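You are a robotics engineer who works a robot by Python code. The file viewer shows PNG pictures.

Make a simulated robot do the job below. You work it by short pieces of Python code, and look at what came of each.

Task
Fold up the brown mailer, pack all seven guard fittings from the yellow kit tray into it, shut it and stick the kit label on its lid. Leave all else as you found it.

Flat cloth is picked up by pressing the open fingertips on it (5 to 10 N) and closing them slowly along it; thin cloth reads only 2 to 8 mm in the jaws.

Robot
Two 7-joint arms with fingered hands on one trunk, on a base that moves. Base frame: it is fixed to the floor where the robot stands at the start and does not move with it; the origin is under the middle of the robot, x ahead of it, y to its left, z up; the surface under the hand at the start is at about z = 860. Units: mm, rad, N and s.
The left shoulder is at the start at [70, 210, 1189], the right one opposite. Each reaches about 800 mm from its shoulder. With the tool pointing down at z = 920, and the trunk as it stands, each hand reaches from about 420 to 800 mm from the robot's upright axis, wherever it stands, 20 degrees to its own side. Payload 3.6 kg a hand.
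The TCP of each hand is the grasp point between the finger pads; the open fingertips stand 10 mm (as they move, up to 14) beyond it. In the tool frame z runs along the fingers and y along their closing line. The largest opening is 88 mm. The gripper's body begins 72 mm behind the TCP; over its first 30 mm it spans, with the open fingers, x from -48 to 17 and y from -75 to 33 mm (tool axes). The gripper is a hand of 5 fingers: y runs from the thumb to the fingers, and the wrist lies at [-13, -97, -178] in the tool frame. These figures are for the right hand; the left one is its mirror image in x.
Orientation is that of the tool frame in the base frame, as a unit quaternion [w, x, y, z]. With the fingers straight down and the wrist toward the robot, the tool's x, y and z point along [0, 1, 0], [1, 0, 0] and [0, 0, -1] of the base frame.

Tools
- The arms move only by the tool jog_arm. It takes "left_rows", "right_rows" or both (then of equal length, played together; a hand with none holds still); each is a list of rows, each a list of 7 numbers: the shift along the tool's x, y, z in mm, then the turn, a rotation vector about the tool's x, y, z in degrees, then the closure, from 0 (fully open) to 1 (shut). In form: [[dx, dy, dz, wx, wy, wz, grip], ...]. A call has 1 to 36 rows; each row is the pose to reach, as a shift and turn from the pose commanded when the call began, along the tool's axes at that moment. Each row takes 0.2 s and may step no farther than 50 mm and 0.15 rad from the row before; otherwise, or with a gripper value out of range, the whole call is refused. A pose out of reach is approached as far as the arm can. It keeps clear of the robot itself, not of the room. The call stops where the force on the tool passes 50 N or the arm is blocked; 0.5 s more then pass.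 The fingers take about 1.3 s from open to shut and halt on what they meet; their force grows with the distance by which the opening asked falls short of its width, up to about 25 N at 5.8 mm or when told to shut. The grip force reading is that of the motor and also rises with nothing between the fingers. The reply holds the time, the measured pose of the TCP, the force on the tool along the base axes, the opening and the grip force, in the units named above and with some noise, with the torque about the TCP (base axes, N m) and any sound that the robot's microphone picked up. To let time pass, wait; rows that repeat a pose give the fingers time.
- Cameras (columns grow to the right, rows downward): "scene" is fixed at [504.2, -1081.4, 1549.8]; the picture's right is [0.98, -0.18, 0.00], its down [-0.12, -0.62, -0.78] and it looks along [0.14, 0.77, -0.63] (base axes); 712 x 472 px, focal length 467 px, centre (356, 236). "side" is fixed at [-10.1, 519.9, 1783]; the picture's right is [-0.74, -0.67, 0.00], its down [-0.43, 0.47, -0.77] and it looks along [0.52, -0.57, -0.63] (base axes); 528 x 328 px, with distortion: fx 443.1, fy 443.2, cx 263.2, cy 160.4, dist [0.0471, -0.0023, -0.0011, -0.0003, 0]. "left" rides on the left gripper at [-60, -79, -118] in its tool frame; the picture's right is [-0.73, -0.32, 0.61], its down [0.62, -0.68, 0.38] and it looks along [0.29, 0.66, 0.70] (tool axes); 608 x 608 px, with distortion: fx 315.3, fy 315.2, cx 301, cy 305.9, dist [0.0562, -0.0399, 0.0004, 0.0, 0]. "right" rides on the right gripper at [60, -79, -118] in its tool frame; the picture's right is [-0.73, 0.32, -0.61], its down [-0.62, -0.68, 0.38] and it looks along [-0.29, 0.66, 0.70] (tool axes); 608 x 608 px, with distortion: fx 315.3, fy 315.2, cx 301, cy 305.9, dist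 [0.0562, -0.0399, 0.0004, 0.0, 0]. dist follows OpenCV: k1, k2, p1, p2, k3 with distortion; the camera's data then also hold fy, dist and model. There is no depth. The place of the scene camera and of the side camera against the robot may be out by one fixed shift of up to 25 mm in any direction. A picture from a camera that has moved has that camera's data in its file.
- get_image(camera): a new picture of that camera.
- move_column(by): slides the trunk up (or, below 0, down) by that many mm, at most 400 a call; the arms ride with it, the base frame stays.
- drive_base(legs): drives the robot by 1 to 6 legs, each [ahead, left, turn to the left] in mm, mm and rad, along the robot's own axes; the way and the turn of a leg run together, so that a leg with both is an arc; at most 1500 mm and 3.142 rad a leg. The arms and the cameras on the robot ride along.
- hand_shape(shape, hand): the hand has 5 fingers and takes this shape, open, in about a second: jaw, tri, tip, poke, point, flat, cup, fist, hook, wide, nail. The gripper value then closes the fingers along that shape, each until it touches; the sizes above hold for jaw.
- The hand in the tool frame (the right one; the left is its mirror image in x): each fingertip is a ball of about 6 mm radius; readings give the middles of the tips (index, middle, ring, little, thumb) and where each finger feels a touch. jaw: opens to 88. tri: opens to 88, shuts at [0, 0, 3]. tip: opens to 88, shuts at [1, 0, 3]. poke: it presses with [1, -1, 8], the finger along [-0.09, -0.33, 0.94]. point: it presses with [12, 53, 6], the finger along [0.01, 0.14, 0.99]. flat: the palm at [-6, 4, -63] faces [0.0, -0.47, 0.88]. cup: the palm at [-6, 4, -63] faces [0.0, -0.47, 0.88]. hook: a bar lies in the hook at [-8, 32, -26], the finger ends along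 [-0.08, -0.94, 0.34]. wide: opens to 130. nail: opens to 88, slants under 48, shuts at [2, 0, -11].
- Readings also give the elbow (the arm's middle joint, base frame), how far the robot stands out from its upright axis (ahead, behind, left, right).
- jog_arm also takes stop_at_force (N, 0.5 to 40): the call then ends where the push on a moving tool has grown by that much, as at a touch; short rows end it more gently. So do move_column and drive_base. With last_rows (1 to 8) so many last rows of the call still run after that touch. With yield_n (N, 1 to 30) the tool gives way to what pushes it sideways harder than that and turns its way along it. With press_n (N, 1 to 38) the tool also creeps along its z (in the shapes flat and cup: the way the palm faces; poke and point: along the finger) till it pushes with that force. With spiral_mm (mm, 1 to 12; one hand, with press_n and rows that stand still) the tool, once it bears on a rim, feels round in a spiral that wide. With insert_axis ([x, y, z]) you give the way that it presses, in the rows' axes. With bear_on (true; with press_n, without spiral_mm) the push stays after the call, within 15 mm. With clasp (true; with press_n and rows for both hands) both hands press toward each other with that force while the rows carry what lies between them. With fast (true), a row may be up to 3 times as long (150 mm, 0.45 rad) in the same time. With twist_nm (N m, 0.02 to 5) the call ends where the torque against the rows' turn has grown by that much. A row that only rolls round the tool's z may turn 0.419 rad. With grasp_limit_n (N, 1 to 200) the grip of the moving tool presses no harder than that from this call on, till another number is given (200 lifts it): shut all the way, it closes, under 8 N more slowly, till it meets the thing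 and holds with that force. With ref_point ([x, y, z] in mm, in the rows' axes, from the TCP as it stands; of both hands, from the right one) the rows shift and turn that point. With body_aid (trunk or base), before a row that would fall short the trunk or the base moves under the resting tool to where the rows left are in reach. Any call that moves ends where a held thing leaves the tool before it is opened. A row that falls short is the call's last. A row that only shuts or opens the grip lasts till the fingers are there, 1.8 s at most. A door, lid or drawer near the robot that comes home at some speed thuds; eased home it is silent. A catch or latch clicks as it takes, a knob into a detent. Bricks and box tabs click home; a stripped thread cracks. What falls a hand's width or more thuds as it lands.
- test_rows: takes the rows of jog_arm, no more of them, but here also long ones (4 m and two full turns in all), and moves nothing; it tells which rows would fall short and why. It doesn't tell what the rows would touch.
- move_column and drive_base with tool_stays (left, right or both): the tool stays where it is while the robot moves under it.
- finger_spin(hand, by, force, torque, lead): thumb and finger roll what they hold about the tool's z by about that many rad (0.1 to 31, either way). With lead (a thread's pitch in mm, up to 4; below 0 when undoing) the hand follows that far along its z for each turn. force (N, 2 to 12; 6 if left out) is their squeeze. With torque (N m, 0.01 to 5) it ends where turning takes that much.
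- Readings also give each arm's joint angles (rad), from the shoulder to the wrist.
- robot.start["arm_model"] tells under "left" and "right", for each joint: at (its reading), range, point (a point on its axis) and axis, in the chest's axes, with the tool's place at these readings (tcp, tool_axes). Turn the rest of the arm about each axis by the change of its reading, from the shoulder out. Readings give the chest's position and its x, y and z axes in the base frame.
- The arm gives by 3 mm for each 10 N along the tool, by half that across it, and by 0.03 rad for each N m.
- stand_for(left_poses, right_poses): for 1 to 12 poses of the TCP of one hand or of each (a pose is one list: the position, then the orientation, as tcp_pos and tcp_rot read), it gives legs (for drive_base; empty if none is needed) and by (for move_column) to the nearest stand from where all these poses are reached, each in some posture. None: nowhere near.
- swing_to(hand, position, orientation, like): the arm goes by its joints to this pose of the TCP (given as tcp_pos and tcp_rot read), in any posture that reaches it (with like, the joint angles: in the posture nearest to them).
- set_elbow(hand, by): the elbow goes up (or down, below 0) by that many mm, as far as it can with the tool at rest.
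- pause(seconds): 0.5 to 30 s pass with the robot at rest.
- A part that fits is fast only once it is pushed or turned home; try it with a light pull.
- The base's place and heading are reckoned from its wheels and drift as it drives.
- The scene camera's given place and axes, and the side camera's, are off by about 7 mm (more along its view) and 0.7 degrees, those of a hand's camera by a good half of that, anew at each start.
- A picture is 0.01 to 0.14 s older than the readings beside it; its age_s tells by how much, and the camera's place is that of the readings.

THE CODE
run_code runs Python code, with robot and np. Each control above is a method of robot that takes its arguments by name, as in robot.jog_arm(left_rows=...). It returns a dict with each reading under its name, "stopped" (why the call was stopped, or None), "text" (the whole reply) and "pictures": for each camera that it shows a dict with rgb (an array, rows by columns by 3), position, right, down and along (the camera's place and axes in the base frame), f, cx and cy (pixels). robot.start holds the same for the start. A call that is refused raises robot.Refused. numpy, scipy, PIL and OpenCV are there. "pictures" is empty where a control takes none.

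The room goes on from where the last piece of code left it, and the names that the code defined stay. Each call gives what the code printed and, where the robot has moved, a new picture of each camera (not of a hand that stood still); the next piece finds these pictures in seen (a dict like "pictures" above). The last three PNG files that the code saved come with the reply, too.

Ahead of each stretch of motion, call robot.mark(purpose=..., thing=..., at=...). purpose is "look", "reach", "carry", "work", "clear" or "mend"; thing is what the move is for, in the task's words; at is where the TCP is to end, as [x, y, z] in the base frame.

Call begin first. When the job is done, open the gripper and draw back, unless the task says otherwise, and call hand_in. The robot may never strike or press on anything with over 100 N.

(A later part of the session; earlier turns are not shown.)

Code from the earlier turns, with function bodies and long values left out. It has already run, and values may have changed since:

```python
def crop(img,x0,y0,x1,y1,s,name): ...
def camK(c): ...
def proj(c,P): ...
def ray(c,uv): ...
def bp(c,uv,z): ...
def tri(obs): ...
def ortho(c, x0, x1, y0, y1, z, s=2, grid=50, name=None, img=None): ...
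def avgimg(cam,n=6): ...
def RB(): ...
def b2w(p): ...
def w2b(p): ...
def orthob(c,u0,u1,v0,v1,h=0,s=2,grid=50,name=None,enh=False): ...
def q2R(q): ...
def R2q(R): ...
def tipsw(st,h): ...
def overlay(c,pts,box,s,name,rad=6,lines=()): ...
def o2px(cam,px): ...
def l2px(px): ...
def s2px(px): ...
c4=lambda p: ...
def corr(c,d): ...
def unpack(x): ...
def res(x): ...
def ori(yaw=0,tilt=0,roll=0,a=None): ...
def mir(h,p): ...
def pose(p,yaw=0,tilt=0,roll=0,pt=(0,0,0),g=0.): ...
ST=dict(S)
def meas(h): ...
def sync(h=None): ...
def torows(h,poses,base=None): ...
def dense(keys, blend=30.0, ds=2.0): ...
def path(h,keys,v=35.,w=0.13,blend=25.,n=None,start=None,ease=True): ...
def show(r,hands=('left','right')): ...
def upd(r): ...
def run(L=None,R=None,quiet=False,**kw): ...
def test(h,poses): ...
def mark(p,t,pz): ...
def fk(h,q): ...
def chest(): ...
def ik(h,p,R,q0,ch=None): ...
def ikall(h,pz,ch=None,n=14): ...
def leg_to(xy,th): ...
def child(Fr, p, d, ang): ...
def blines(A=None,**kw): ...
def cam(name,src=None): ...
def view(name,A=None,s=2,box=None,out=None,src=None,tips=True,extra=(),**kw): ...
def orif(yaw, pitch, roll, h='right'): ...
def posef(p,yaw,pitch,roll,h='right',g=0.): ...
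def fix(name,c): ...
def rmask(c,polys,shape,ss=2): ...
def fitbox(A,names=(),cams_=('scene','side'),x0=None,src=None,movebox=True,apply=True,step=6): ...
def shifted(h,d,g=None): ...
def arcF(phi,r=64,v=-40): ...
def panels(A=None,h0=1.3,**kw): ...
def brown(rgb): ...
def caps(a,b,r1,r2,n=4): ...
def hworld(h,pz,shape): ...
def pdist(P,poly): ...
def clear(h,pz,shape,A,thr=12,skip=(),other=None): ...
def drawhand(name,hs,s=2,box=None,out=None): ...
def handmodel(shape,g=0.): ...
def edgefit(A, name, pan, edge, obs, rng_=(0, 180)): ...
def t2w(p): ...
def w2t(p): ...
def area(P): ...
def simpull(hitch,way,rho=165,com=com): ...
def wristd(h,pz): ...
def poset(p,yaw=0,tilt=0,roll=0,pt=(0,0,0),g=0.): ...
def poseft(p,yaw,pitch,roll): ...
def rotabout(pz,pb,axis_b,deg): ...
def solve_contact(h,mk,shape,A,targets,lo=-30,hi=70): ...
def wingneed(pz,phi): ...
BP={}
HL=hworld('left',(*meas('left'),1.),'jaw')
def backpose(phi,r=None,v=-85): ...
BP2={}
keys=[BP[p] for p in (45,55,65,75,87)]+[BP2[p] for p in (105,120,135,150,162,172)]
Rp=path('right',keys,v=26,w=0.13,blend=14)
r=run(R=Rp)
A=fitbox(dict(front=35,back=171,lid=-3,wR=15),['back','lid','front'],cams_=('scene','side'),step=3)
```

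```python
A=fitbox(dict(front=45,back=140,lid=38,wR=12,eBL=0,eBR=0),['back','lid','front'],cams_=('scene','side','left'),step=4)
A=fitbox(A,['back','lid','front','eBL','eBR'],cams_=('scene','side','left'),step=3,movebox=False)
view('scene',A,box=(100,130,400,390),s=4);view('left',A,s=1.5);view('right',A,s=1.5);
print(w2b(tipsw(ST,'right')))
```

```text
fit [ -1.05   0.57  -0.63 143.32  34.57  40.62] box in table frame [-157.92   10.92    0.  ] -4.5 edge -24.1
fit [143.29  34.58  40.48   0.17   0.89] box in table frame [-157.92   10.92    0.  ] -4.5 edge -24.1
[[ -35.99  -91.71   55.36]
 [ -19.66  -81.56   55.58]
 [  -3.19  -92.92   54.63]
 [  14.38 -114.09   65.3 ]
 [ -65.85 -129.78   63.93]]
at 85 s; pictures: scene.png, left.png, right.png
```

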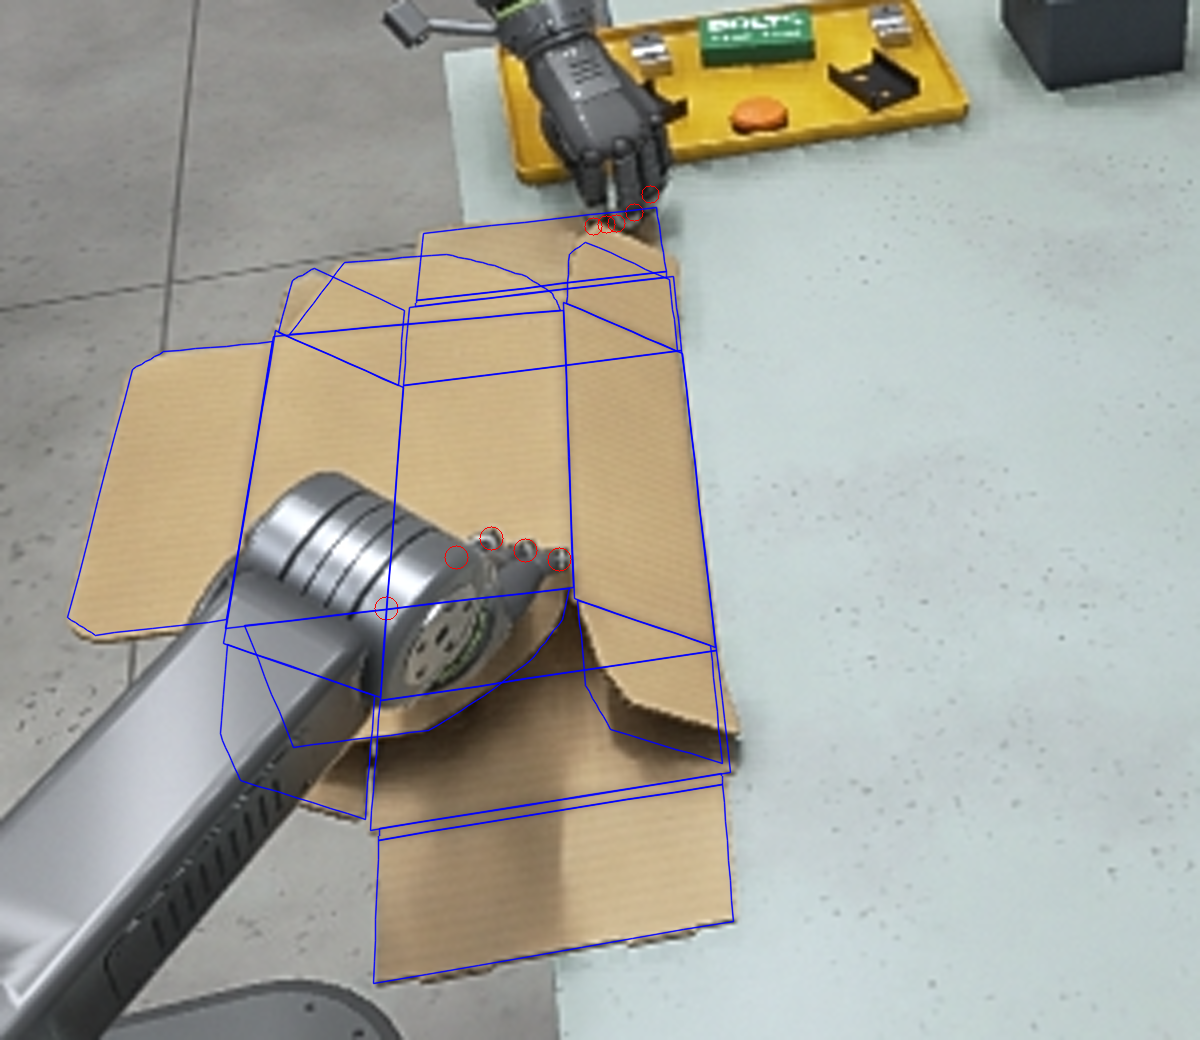

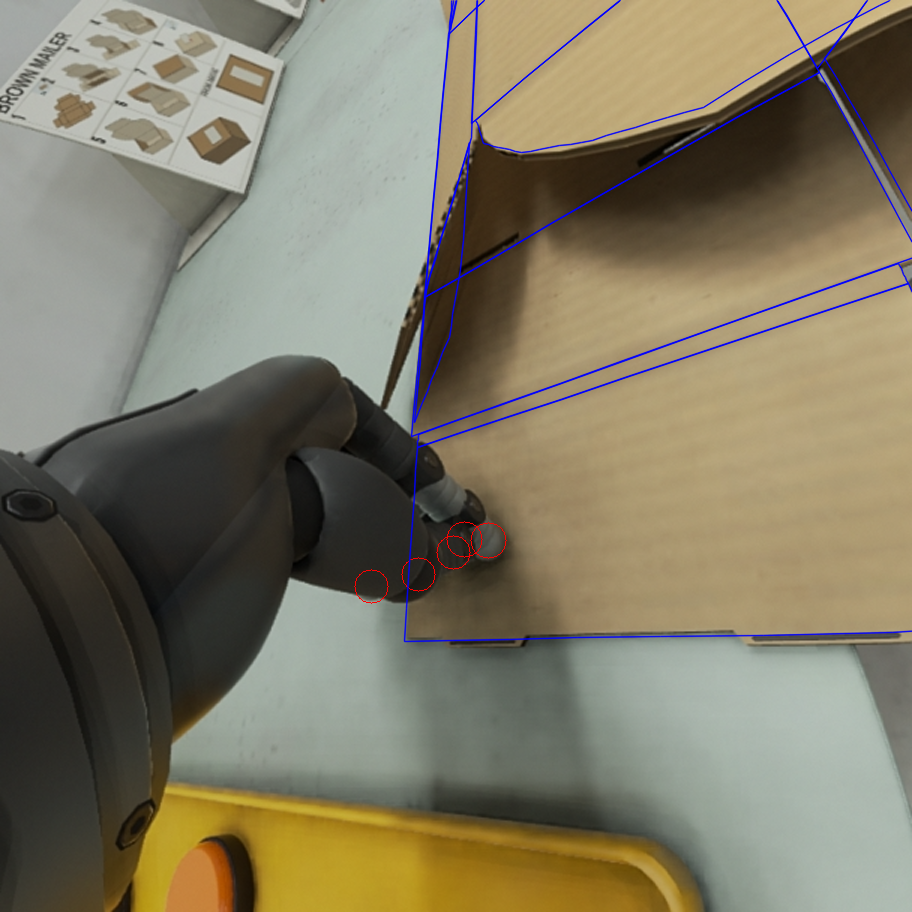

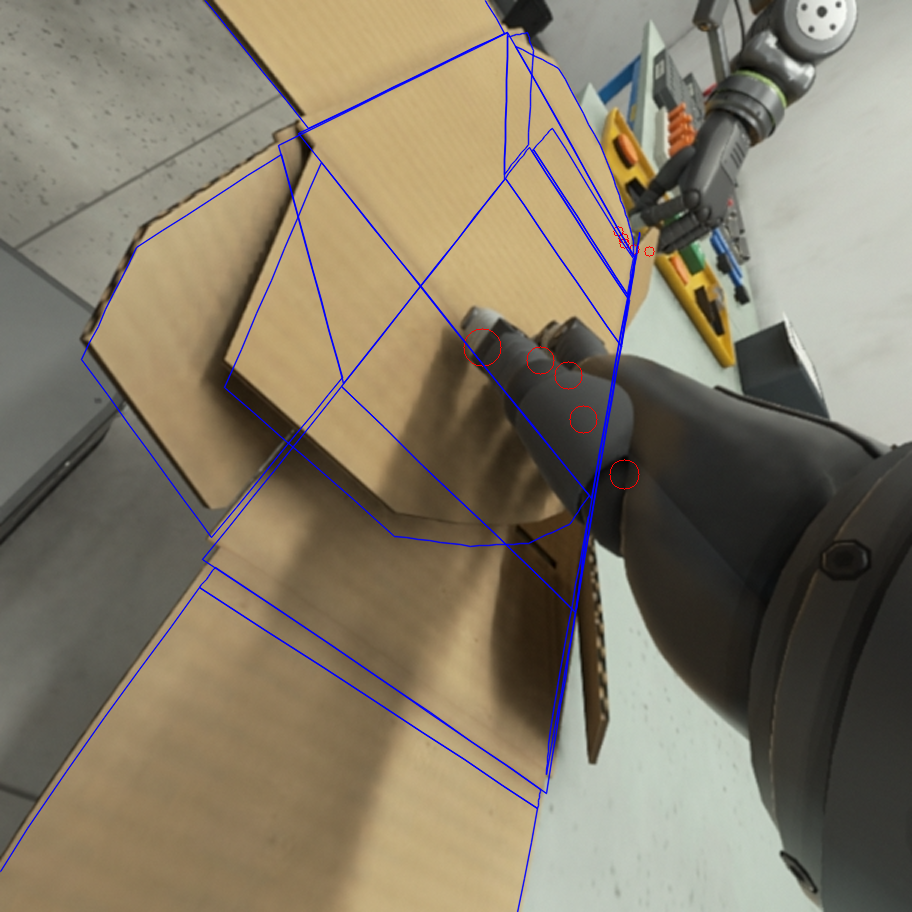

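```python
keys=[BP2[p] for p in (162,150,135,120,105)]+[BP[p] for p in (87,75,65)]
Rp=path('right',keys,v=36,w=0.14,blend=14)
mark('clear','brown mailer back wall',Rp[-1])
r=run(R=Rp); show(r,['left'])
```

```text
t 89.1 stopped: None
right tcp [ 220.31 -163.84  116.3 ] err [1.44 0.37 1.59] 0.4 F [ 0.49 -0.22 -0.5 ] w 0.0 gf 0.2 elb [-156. -419.  172.] q [ 0.6   0.69 -0.54  1.52 -1.45  0.78  1.22]
  > left_still pressing with: 32
  > right joints allow a turn about the tool's z of: [1.571, -3.665]
t 89.1 stopped: None
left tcp [ 40.5  263.89  11.1 ] err [ 0.96 -1.23  1.3 ] 0.2 F [-1.87  0.87 32.4 ] w 0.0 gf 24.9 elb [-243.  451.  302.] q [ 1.17  1.15 -1.61  1.66  1.91 -0.71 -0.95]
  > left_still pressing with: 32
  > right joints allow a turn about the tool's z of: [1.571, -3.665]
at 89 s; pictures: scene, right, side
```

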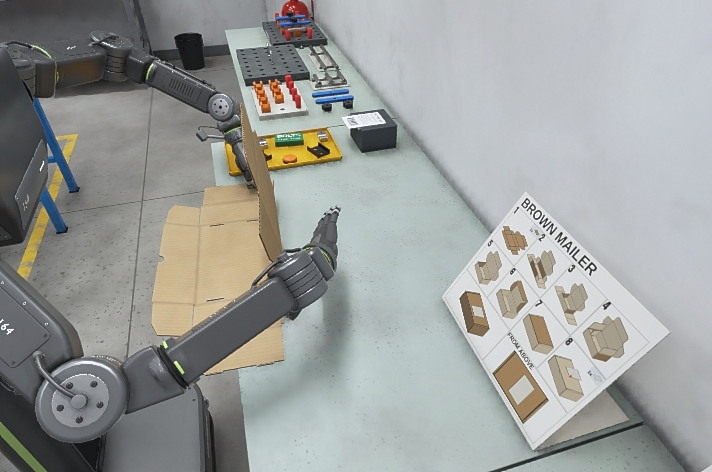

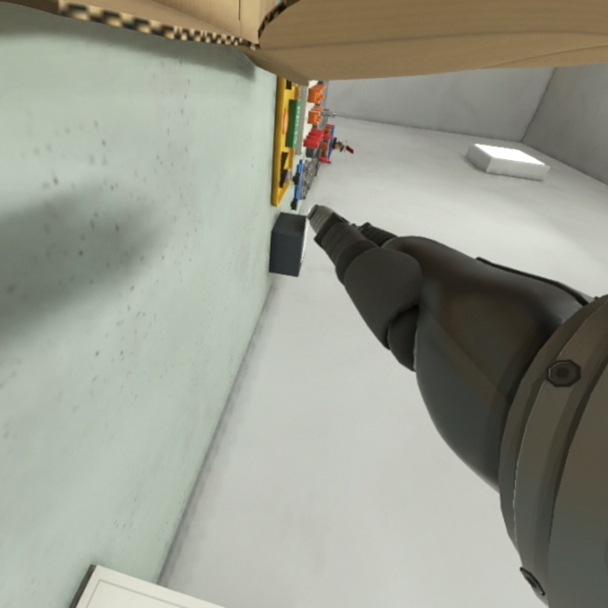

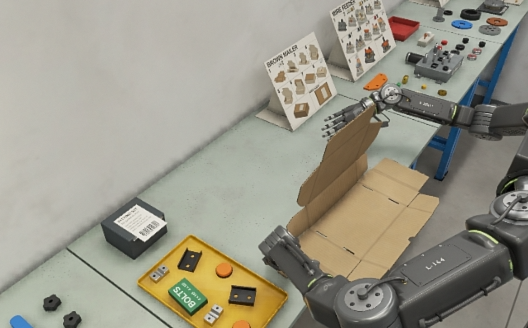

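```python
A=fitbox(dict(front=55,back=66,lid=14,wR=20),['back','lid','front'],cams_=('scene','side'),step=4)
view('scene',A,box=(100,80,400,390),s=4);view('left',A,s=1.5);view('right',A,s=1.5);
```

```text
fit [ 1.09 -0.47  0.38 79.52 19.9  16.53] box in table frame [-156.88   10.36    0.  ] -4.41 edge -25.3
at 89 s; pictures: scene.png, left.png, right.png
```

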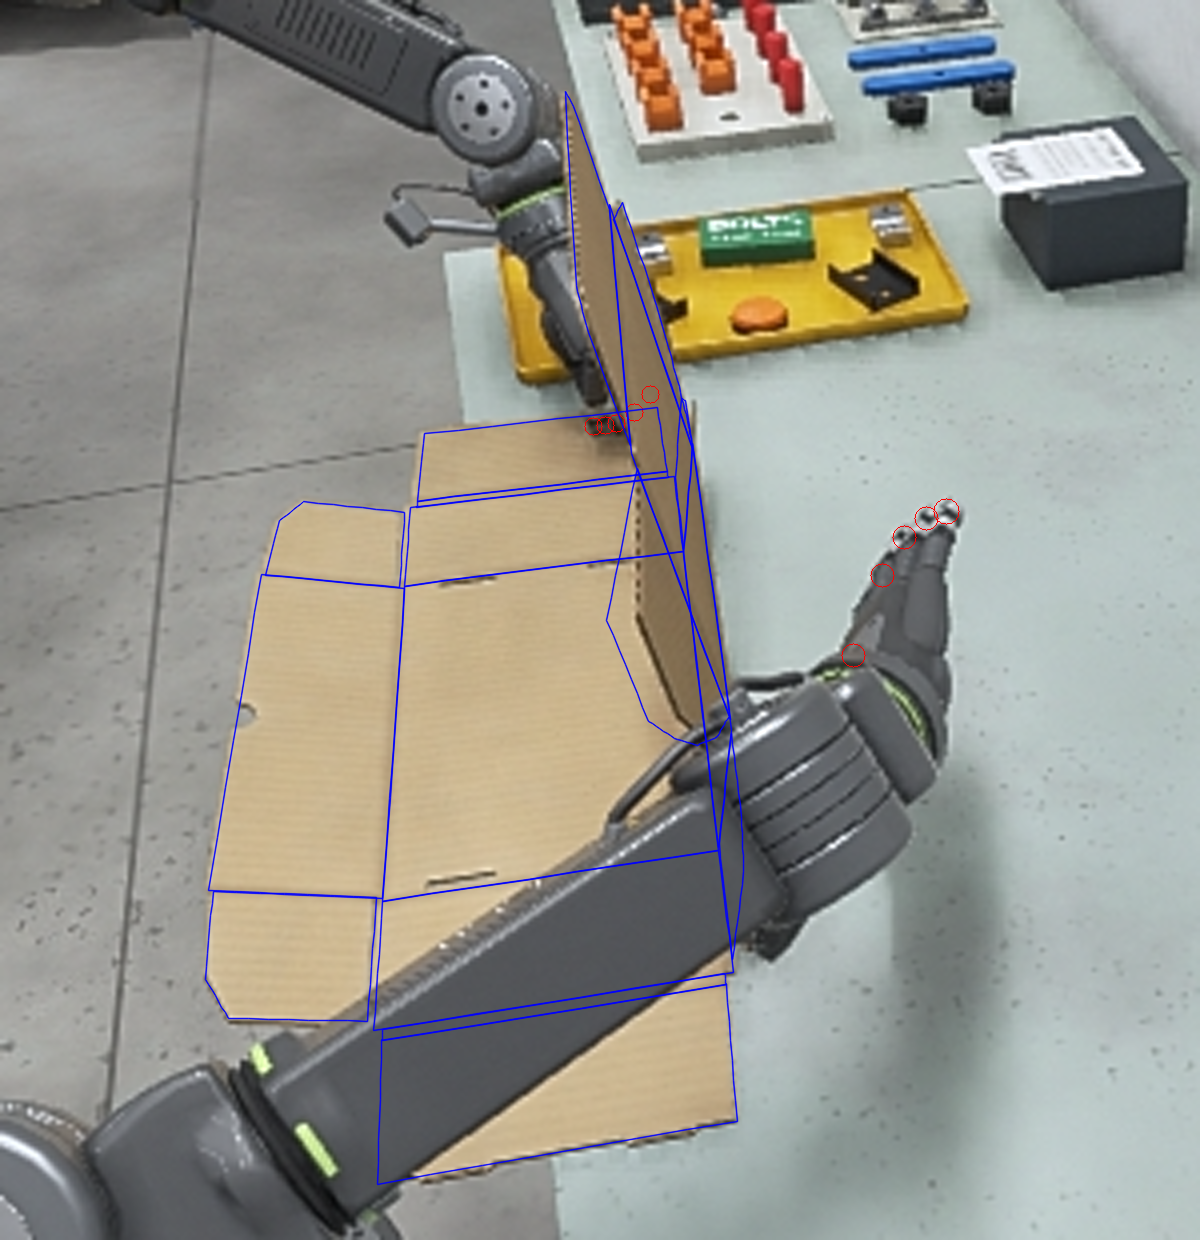

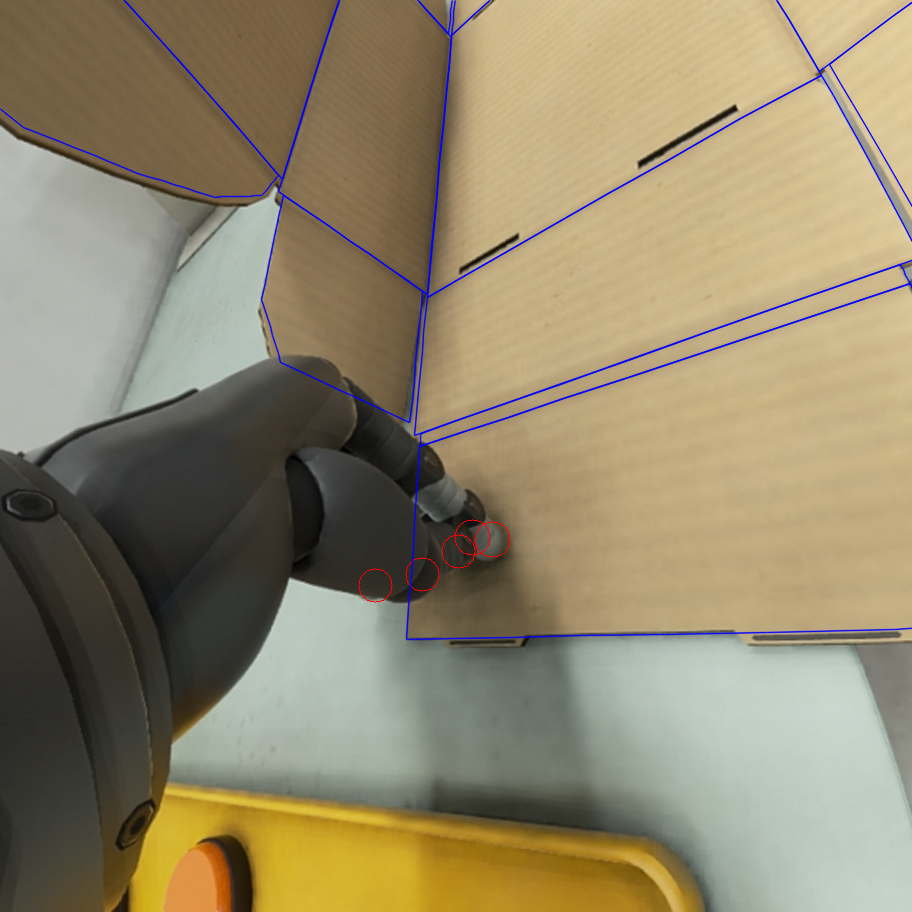

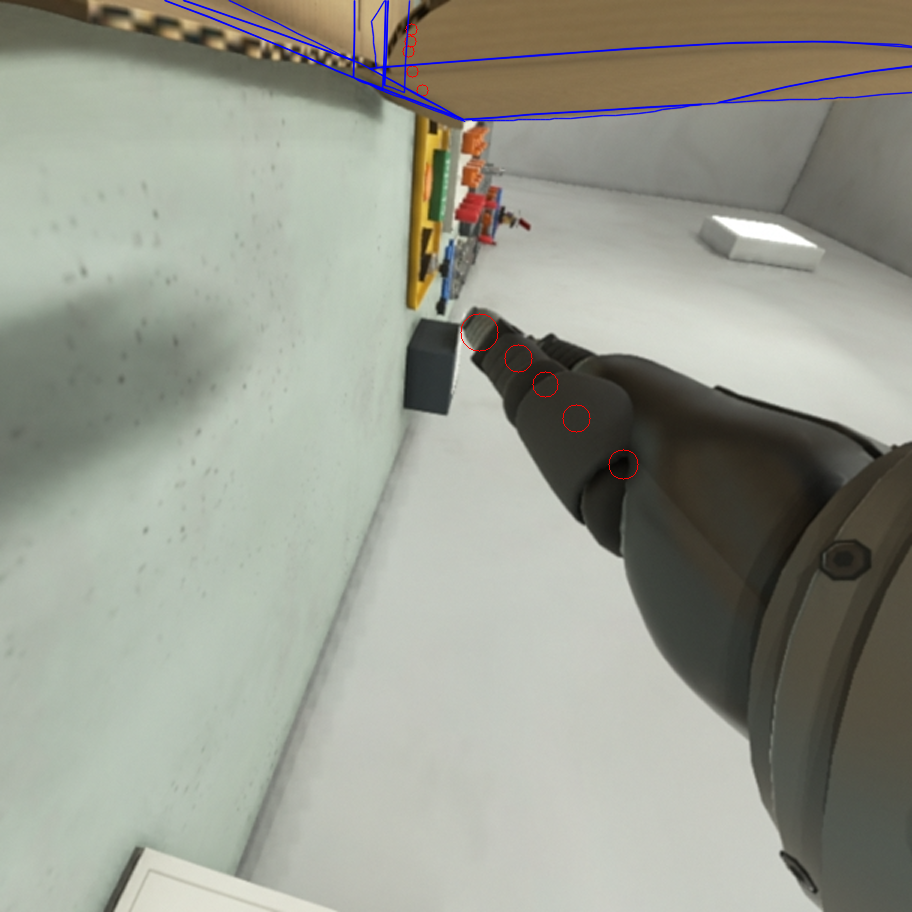

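```python
A=dict(front=16.5,back=79.5,lid=20,wR=8)
def chkpath(h,P,shape,A,thr=12,skip=(),other=None):
    for i,pz in enumerate(P):
        c=clear(h,pz,shape,A,thr=thr,skip=skip,other=other)
        if c: print(h,i,c[:4])
def frontpose(phi,v=-60):
    return posef(arcF(phi-7.5,64,v),np.interp(phi,[20,140],[48,58]),np.interp(phi,[60,140],[12,42]),0)
hold=pose([14,35,14],-80,g=1)
print(clear('left',hold,'jaw',{**A,'front':142},thr=12,skip=('base','table')))
HL=hworld('left',hold,'jaw')
for phi in (17,50,90,120,141):
    print(phi,clear('right',frontpose(phi),'flat',{**A,'front':phi},thr=10,other=HL))
sL=(meas('left')[0]+[0,0,66],meas('left')[1],1.); sR=(meas('right')[0]+[0,0,75],meas('right')[1],0.)
kL=[pose([5,215,60],-72,g=1),pose([5,60,45],-80,g=1),pose([14,35,30],-80,g=1),pose([14,35,18],-80,g=1)]
kR=[posef([150,-245,190],74,10,35),posef([20,-270,130],64,14,10),posef([-170,-190,70],54,14,0),posef([-205,-100,20],48,12,0),posef([-195,-72,-8],48,12,0),posef([-148,-60,-6],48,12,0)]
chkpath('left',path('left',kL,start=sL,v=35),'jaw',A,skip=('base','table'))
P=path('right',kR,start=sR,v=45,blend=30); print(len(P)); chkpath('right',P,'flat',A)
```

```text
[]
17 [(-8, 'little', 'front'), (-6, 'little', 'eFR'), (-5, 'ring', 'front'), (-1, 'middle', 'front'), (4, 'index', 'front'), (10, 'palm', 'eFR'), (10, 'ring', 'eFR')]
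50 [(-7, 'little', 'front'), (-7, 'ring', 'front'), (-2, 'little', 'eFR'), (0, 'middle', 'front')]
90 [(-7, 'little', 'front'), (-5, 'ring', 'front'), (0, 'middle', 'front'), (5, 'little', 'eFR')]
120 [(-7, 'ring', 'front'), (0, 'little', 'front'), (1, 'middle', 'front')]
141 [(-3, 'ring', 'front'), (1, 'middle', 'front'), (9, 'little', 'front')]
19
right 18 [(6, 'little', 'front'), (7, 'little', 'eFR'), (9, 'palm', 'eFR'), (9, 'palm', 'front')]
at 89 s; pictures: none, as the robot has not moved
```

```python
robot.mark(purpose='reach',thing='brown mailer front wall',at=kR[-1][0].tolist())
r=robot.move_column(by=75); upd(r); sync(); show(r)
kR[-1]=posef([-150,-60,-10],48,12,0); kR[-2]=posef([-197,-72,-12],48,12,0)
Rp=path('right',kR,v=45,blend=30); Lp=path('left',kL,v=35,n=12)
test('right',Rp); test('left',Lp)
```

```text
t 90.8 stopped: None
left tcp [ 38.69 265.44  70.9 ] err [0. 0. 0.] 0.0 F [ 0.19 -0.41 -0.5 ] w 0.0 gf 24.9 elb [-246.  454.  373.] q [ 1.15  1.15 -1.62  1.65  1.92 -0.69 -0.97]
right tcp [ 221.28 -162.81  190.  ] err [0. 0. 0.] 0.0 F [0.21 0.29 1.1 ] w 0.0 gf 0.0 elb [-157. -421.  251.] q [ 0.6   0.69 -0.54  1.52 -1.46  0.79  1.23]
every row is in reach
right fingertips at the last pose, as now bent (base frame): [[219.0, -365.0, 852.0], [240.0, -370.0, 849.0], [248.0, -388.0, 851.0], [250.0, -416.0, 857.0], [177.0, -378.0, 860.0]]
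every row is in reach
left fingertips at the last pose, as now bent (base frame): [[393.0, -268.0, 876.0], [407.0, -272.0, 876.0], [422.0, -267.0, 878.0], [434.0, -266.0, 888.0], [400.0, -272.0, 878.0]]
at 91 s; pictures: scene, right, left, side
```

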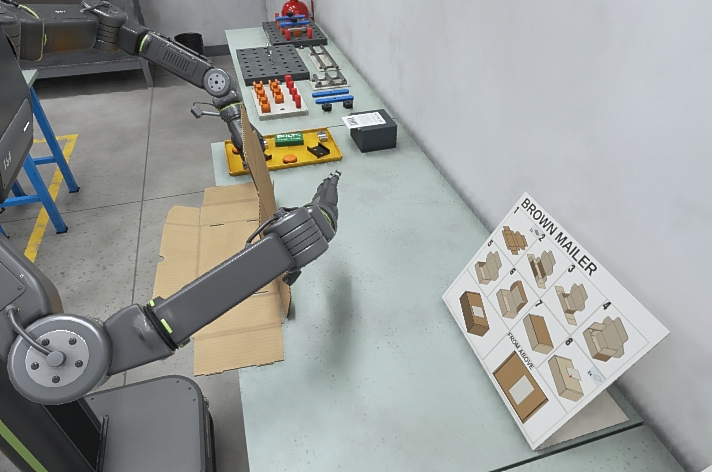

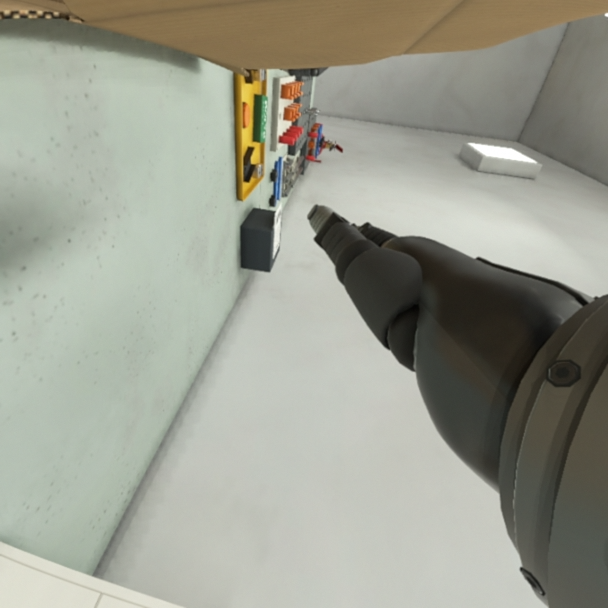

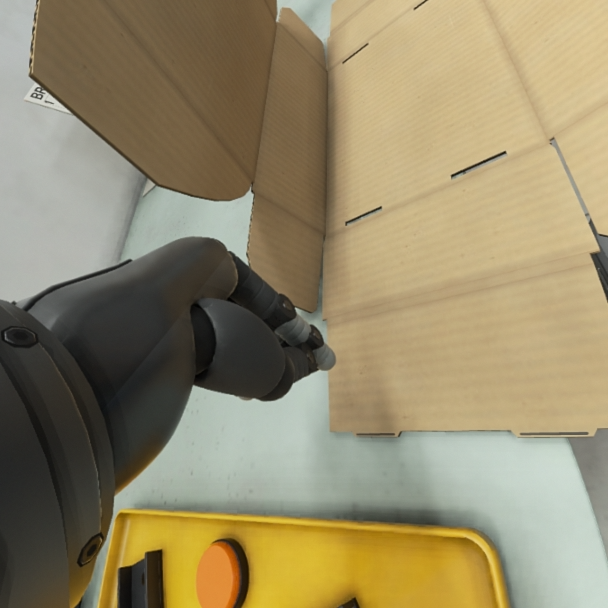

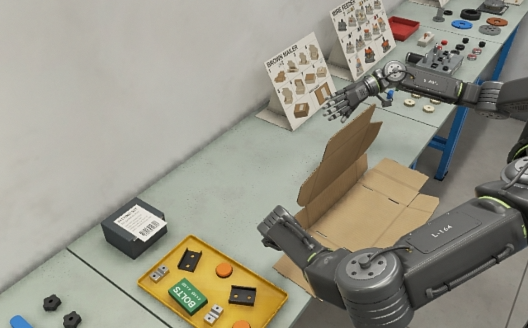

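```python
mark('reach','brown mailer front wall',Rp[-1])
r=run(L=Lp,R=Rp)
mark('work','brown mailer',hold)
r=run(L=[pose([14,35,14],-80,g=1)]*4,press_n=26,bear_on=True)
```

```text
t 95.6 stopped: None
left tcp [14.03 34.19 16.2 ] err [ 0.03 -0.81 -1.8 ] 0.2 F [ 0.39 -0.31 -0.2 ] w 0.0 gf 25.0 elb [-143.  348.  319.] q [ 1.12  0.64 -1.76  1.66  1.5  -0.58 -0.57]
right tcp [-207.31 -113.63  -51.  ] err [ 3.2   0.42 -1.23] 0.2 F [-1.08  0.64  0.9 ] w 0.0 gf 0.1 elb [-540. -319.  225.] q [-0.89  0.2  -0.18  2.11 -2.28  0.5   2.03]
  > left joints allow a turn about the tool's z of: [2.618, -1.396]
  > right joints allow a turn about the tool's z of: [0.524, -3.84]
t 96.6 stopped: None
left tcp [14.47 35.07 10.7 ] err [0. 0. 0.] 0.0 F [-0.06  1.   27.  ] w 0.0 gf 25.5 elb [-141.  345.  314.] q [ 1.1   0.63 -1.75  1.63  1.51 -0.57 -0.59]
  > left_mean force: [-0.43, 1.08, 19.64]
  > left_still pressing with: 26
  > right_mean force: [0.11, -0.13, -0.07]
  > left joints allow a turn about the tool's z of: [2.618, 0.0]
at 97 s; pictures: scene, right, left, side
```

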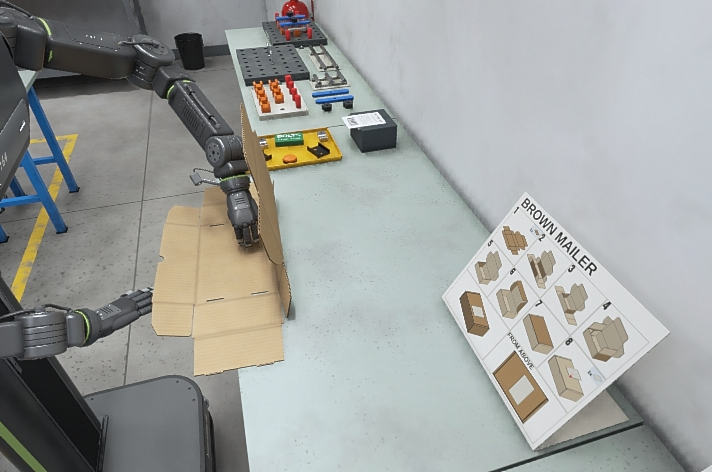

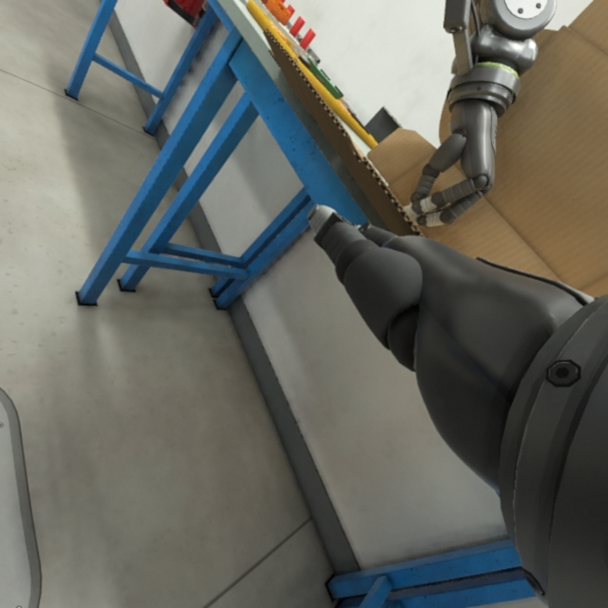

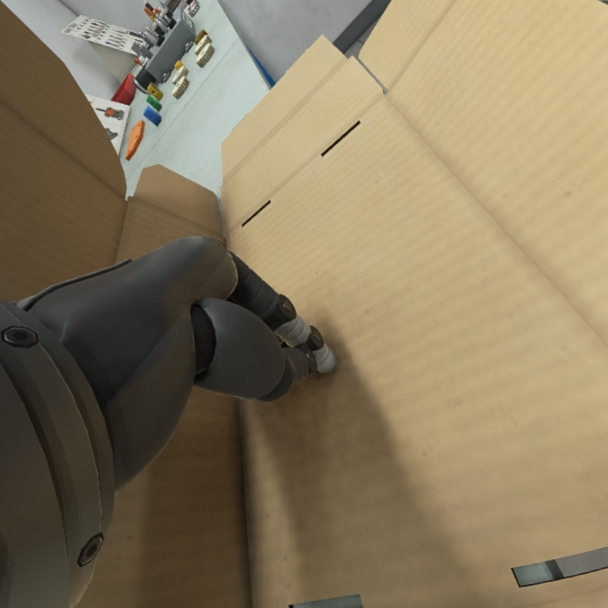

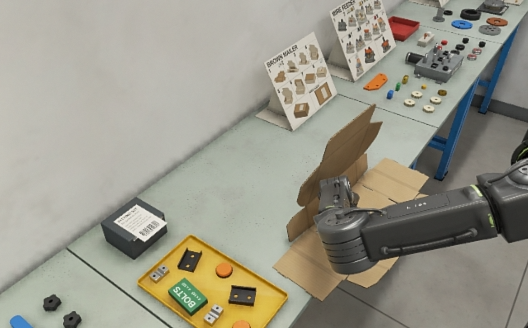

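```python
A=fitbox(A,['front','back','lid'],cams_=('scene','side'),step=3)
def frontpose(phi,v=-58):
    a=np.radians(phi); e=np.array([-np.cos(a),0,np.sin(a)]); n=np.array([-np.sin(a),0,-np.cos(a)])
    return solve_contact('right',lambda s:posef(np.array([-82,v,1.3])+61*e+s*n,np.interp(phi,[20,140],[46,48]),np.interp(phi,[60,140],[12,40]),0),'flat',{**A,'front':phi},['front'],hi=50)
FP={}
for phi in range(20,150,10):
    pz,s,d=frontpose(phi); FP[phi]=pz; print(phi,round(s),d[1],end='; ')
test('right',list(FP.values()))
view('right',A,s=1.5);
```

```text
fit [-0.86  1.9   0.67 12.21 78.21 21.49] box in table frame [-157.59   12.32    0.  ] -4.24 edge -24.4
20 18 little; 30 17 little; 40 18 little; 50 18 little; 60 18 little; 70 19 little; 80 18 little; 90 17 little; 100 16 little; 110 14 ring; 120 13 ring; 130 11 ring; 140 9 ring; right hand would fall short: row 12, 13 (row 12: joint 5, 6, 7 at its end (1 is at the shoulder); short by 7.0 mm and 0.035 rad; another posture of the arm reaches the last pose; with body_aid the robot looks for a place from which the rows are in reach)
right fingertips at the last pose, as now bent (base frame): [[328.0, -356.0, 913.0], [347.0, -363.0, 907.0], [357.0, -379.0, 912.0], [362.0, -403.0, 927.0], [292.0, -362.0, 938.0]]
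at 97 s; pictures: scene, side, right.png
```

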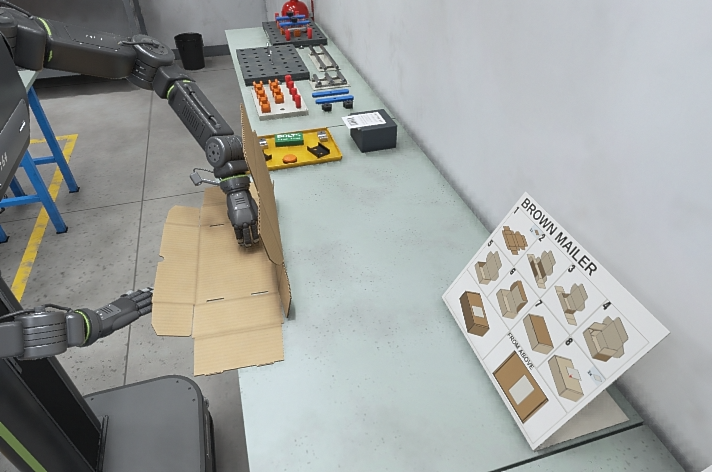

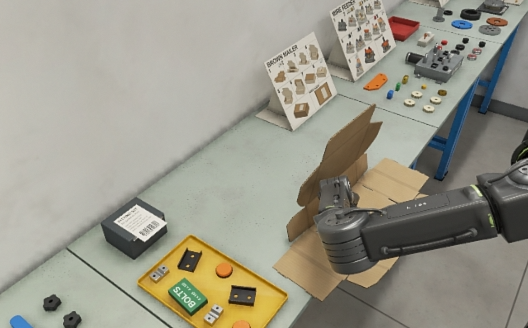

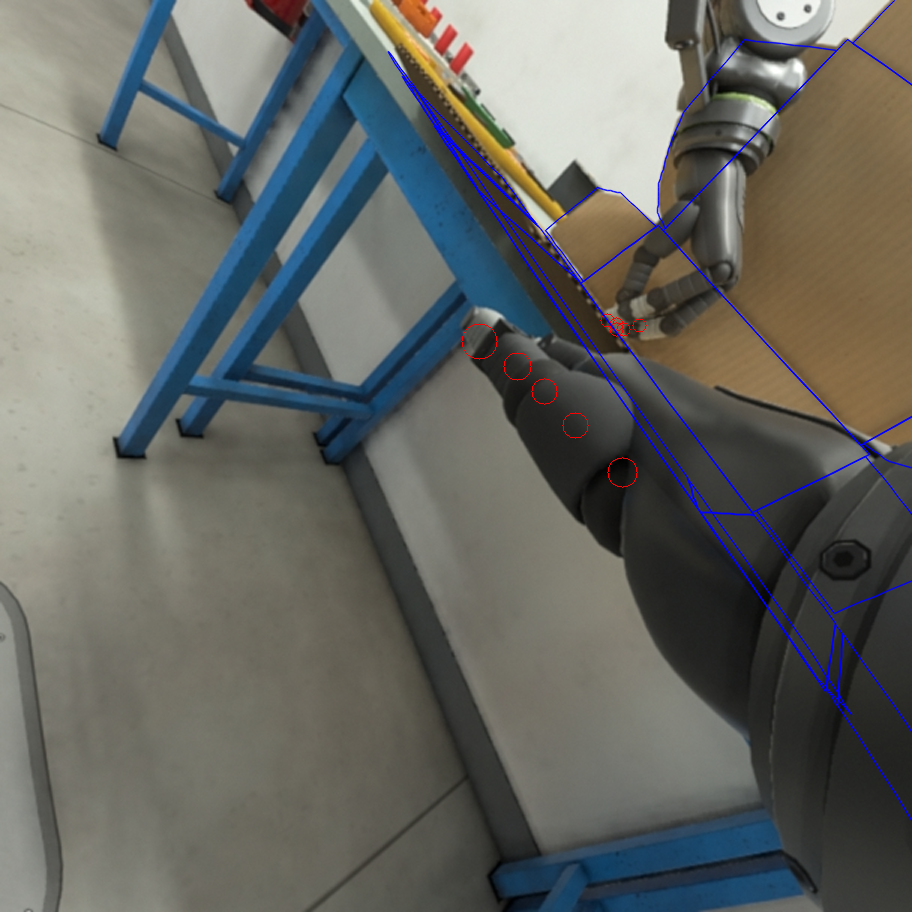

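```python
def frontpose(phi,v=-58):
    a=np.radians(phi); e=np.array([-np.cos(a),0,np.sin(a)]); n=np.array([-np.sin(a),0,-np.cos(a)])
    return solve_contact('right',lambda s:posef(np.array([-82,v,1.3])+60*e+s*n,np.interp(phi,[20,100,140],[46,48,58]),np.interp(phi,[60,140],[12,30]),0),'flat',{**A,'front':phi},['front'],hi=50)
FP={phi:frontpose(phi)[0] for phi in list(range(20,140,10))+[138,146,152]}
sync('right')
t=test('right',list(FP.values()))
if 'every row' in t['text']:
    Rp=path('right',[FP[p] for p in range(20,140,10)],v=15,blend=6)
    mark('work','brown mailer front wall',FP[146])
    r=run(R=Rp)
    r=run(R=path('right',[FP[138],FP[146],FP[152]],v=4,w=0.04,blend=2,ease=False),stop_at_force=6)
```

```text
every row is in reach
right fingertips at the last pose, as now bent (base frame): [[335.0, -359.0, 903.0], [356.0, -362.0, 898.0], [368.0, -377.0, 902.0], [376.0, -401.0, 913.0], [298.0, -375.0, 922.0]]
t 99.7 stopped: None
right tcp [-114.87 -126.56   40.9 ] err [-4.02 -0.67  1.57] 0.3 F [-2.89  0.41  0.1 ] w 0.0 gf 0.1 elb [-420. -326.  156.] q [-0.42  0.26 -0.21  2.36 -2.66  1.32  2.61]
  > left_still pressing with: 26
  > right_touch: [-, -, [-32.1, 88.9, -21.2], -, -]
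  > right joints allow a turn about the tool's z of: [0.175, -4.538]
t 101.6 stopped: stopped in row 7 (right hand): the force on the tool changed by as much as was asked; the commanded pose now lies on the row's line, as far along as the tool got
right tcp [ -98.57 -126.8    36.7 ] err [0. 0. 0.] 0.0 F [-2.95 -1.28  3.3 ] w 0.0 gf 0.0 elb [-394. -345.  153.] q [-0.33  0.33 -0.25  2.3  -2.62  1.33  2.64]
  > left_still pressing with: 26
  > right_touch: [-, -, [-29.5, 84.5, -17.9], -, -]
  > right joints allow a turn about the tool's z of: [0.175, -4.538]
  > stopped in row 7 (right hand): the force on the tool changed by as much as was asked; the commanded pose now lies on the row's line, as far along as the tool got
at 102 s; pictures: scene, right, side
```

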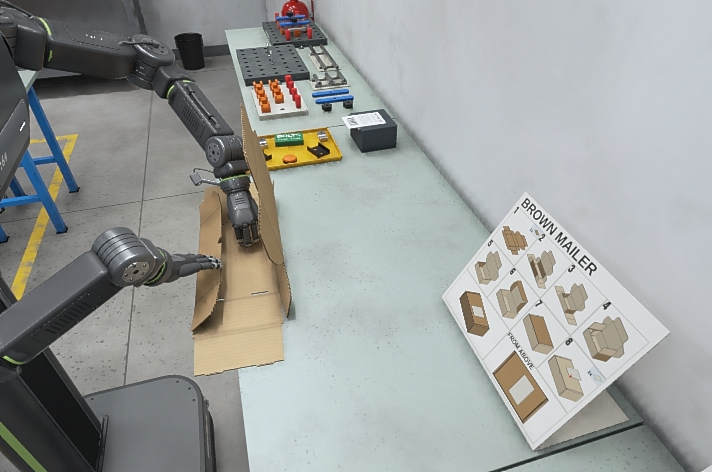

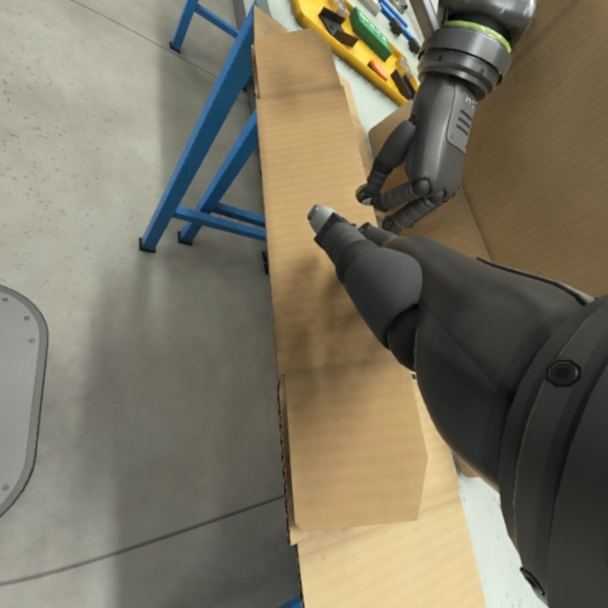

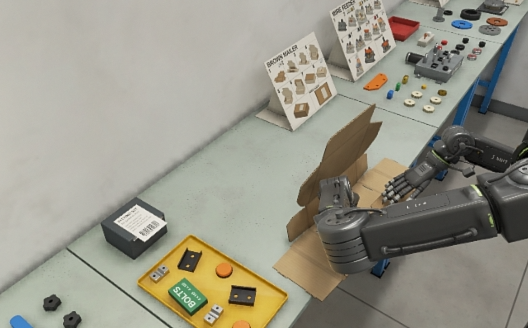

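```python
A=fitbox({**A,'front':140},['front'],cams_=('scene','side','left'),step=3,movebox=False)
view('scene',A,box=(100,80,400,390),s=4);view('left',A,s=1.5);view('right',A,s=1.5);
```

```text
fit [155.] box in table frame [-157.59   12.32    0.  ] -4.24 edge -24.4
at 102 s; pictures: scene.png, left.png, right.png
```

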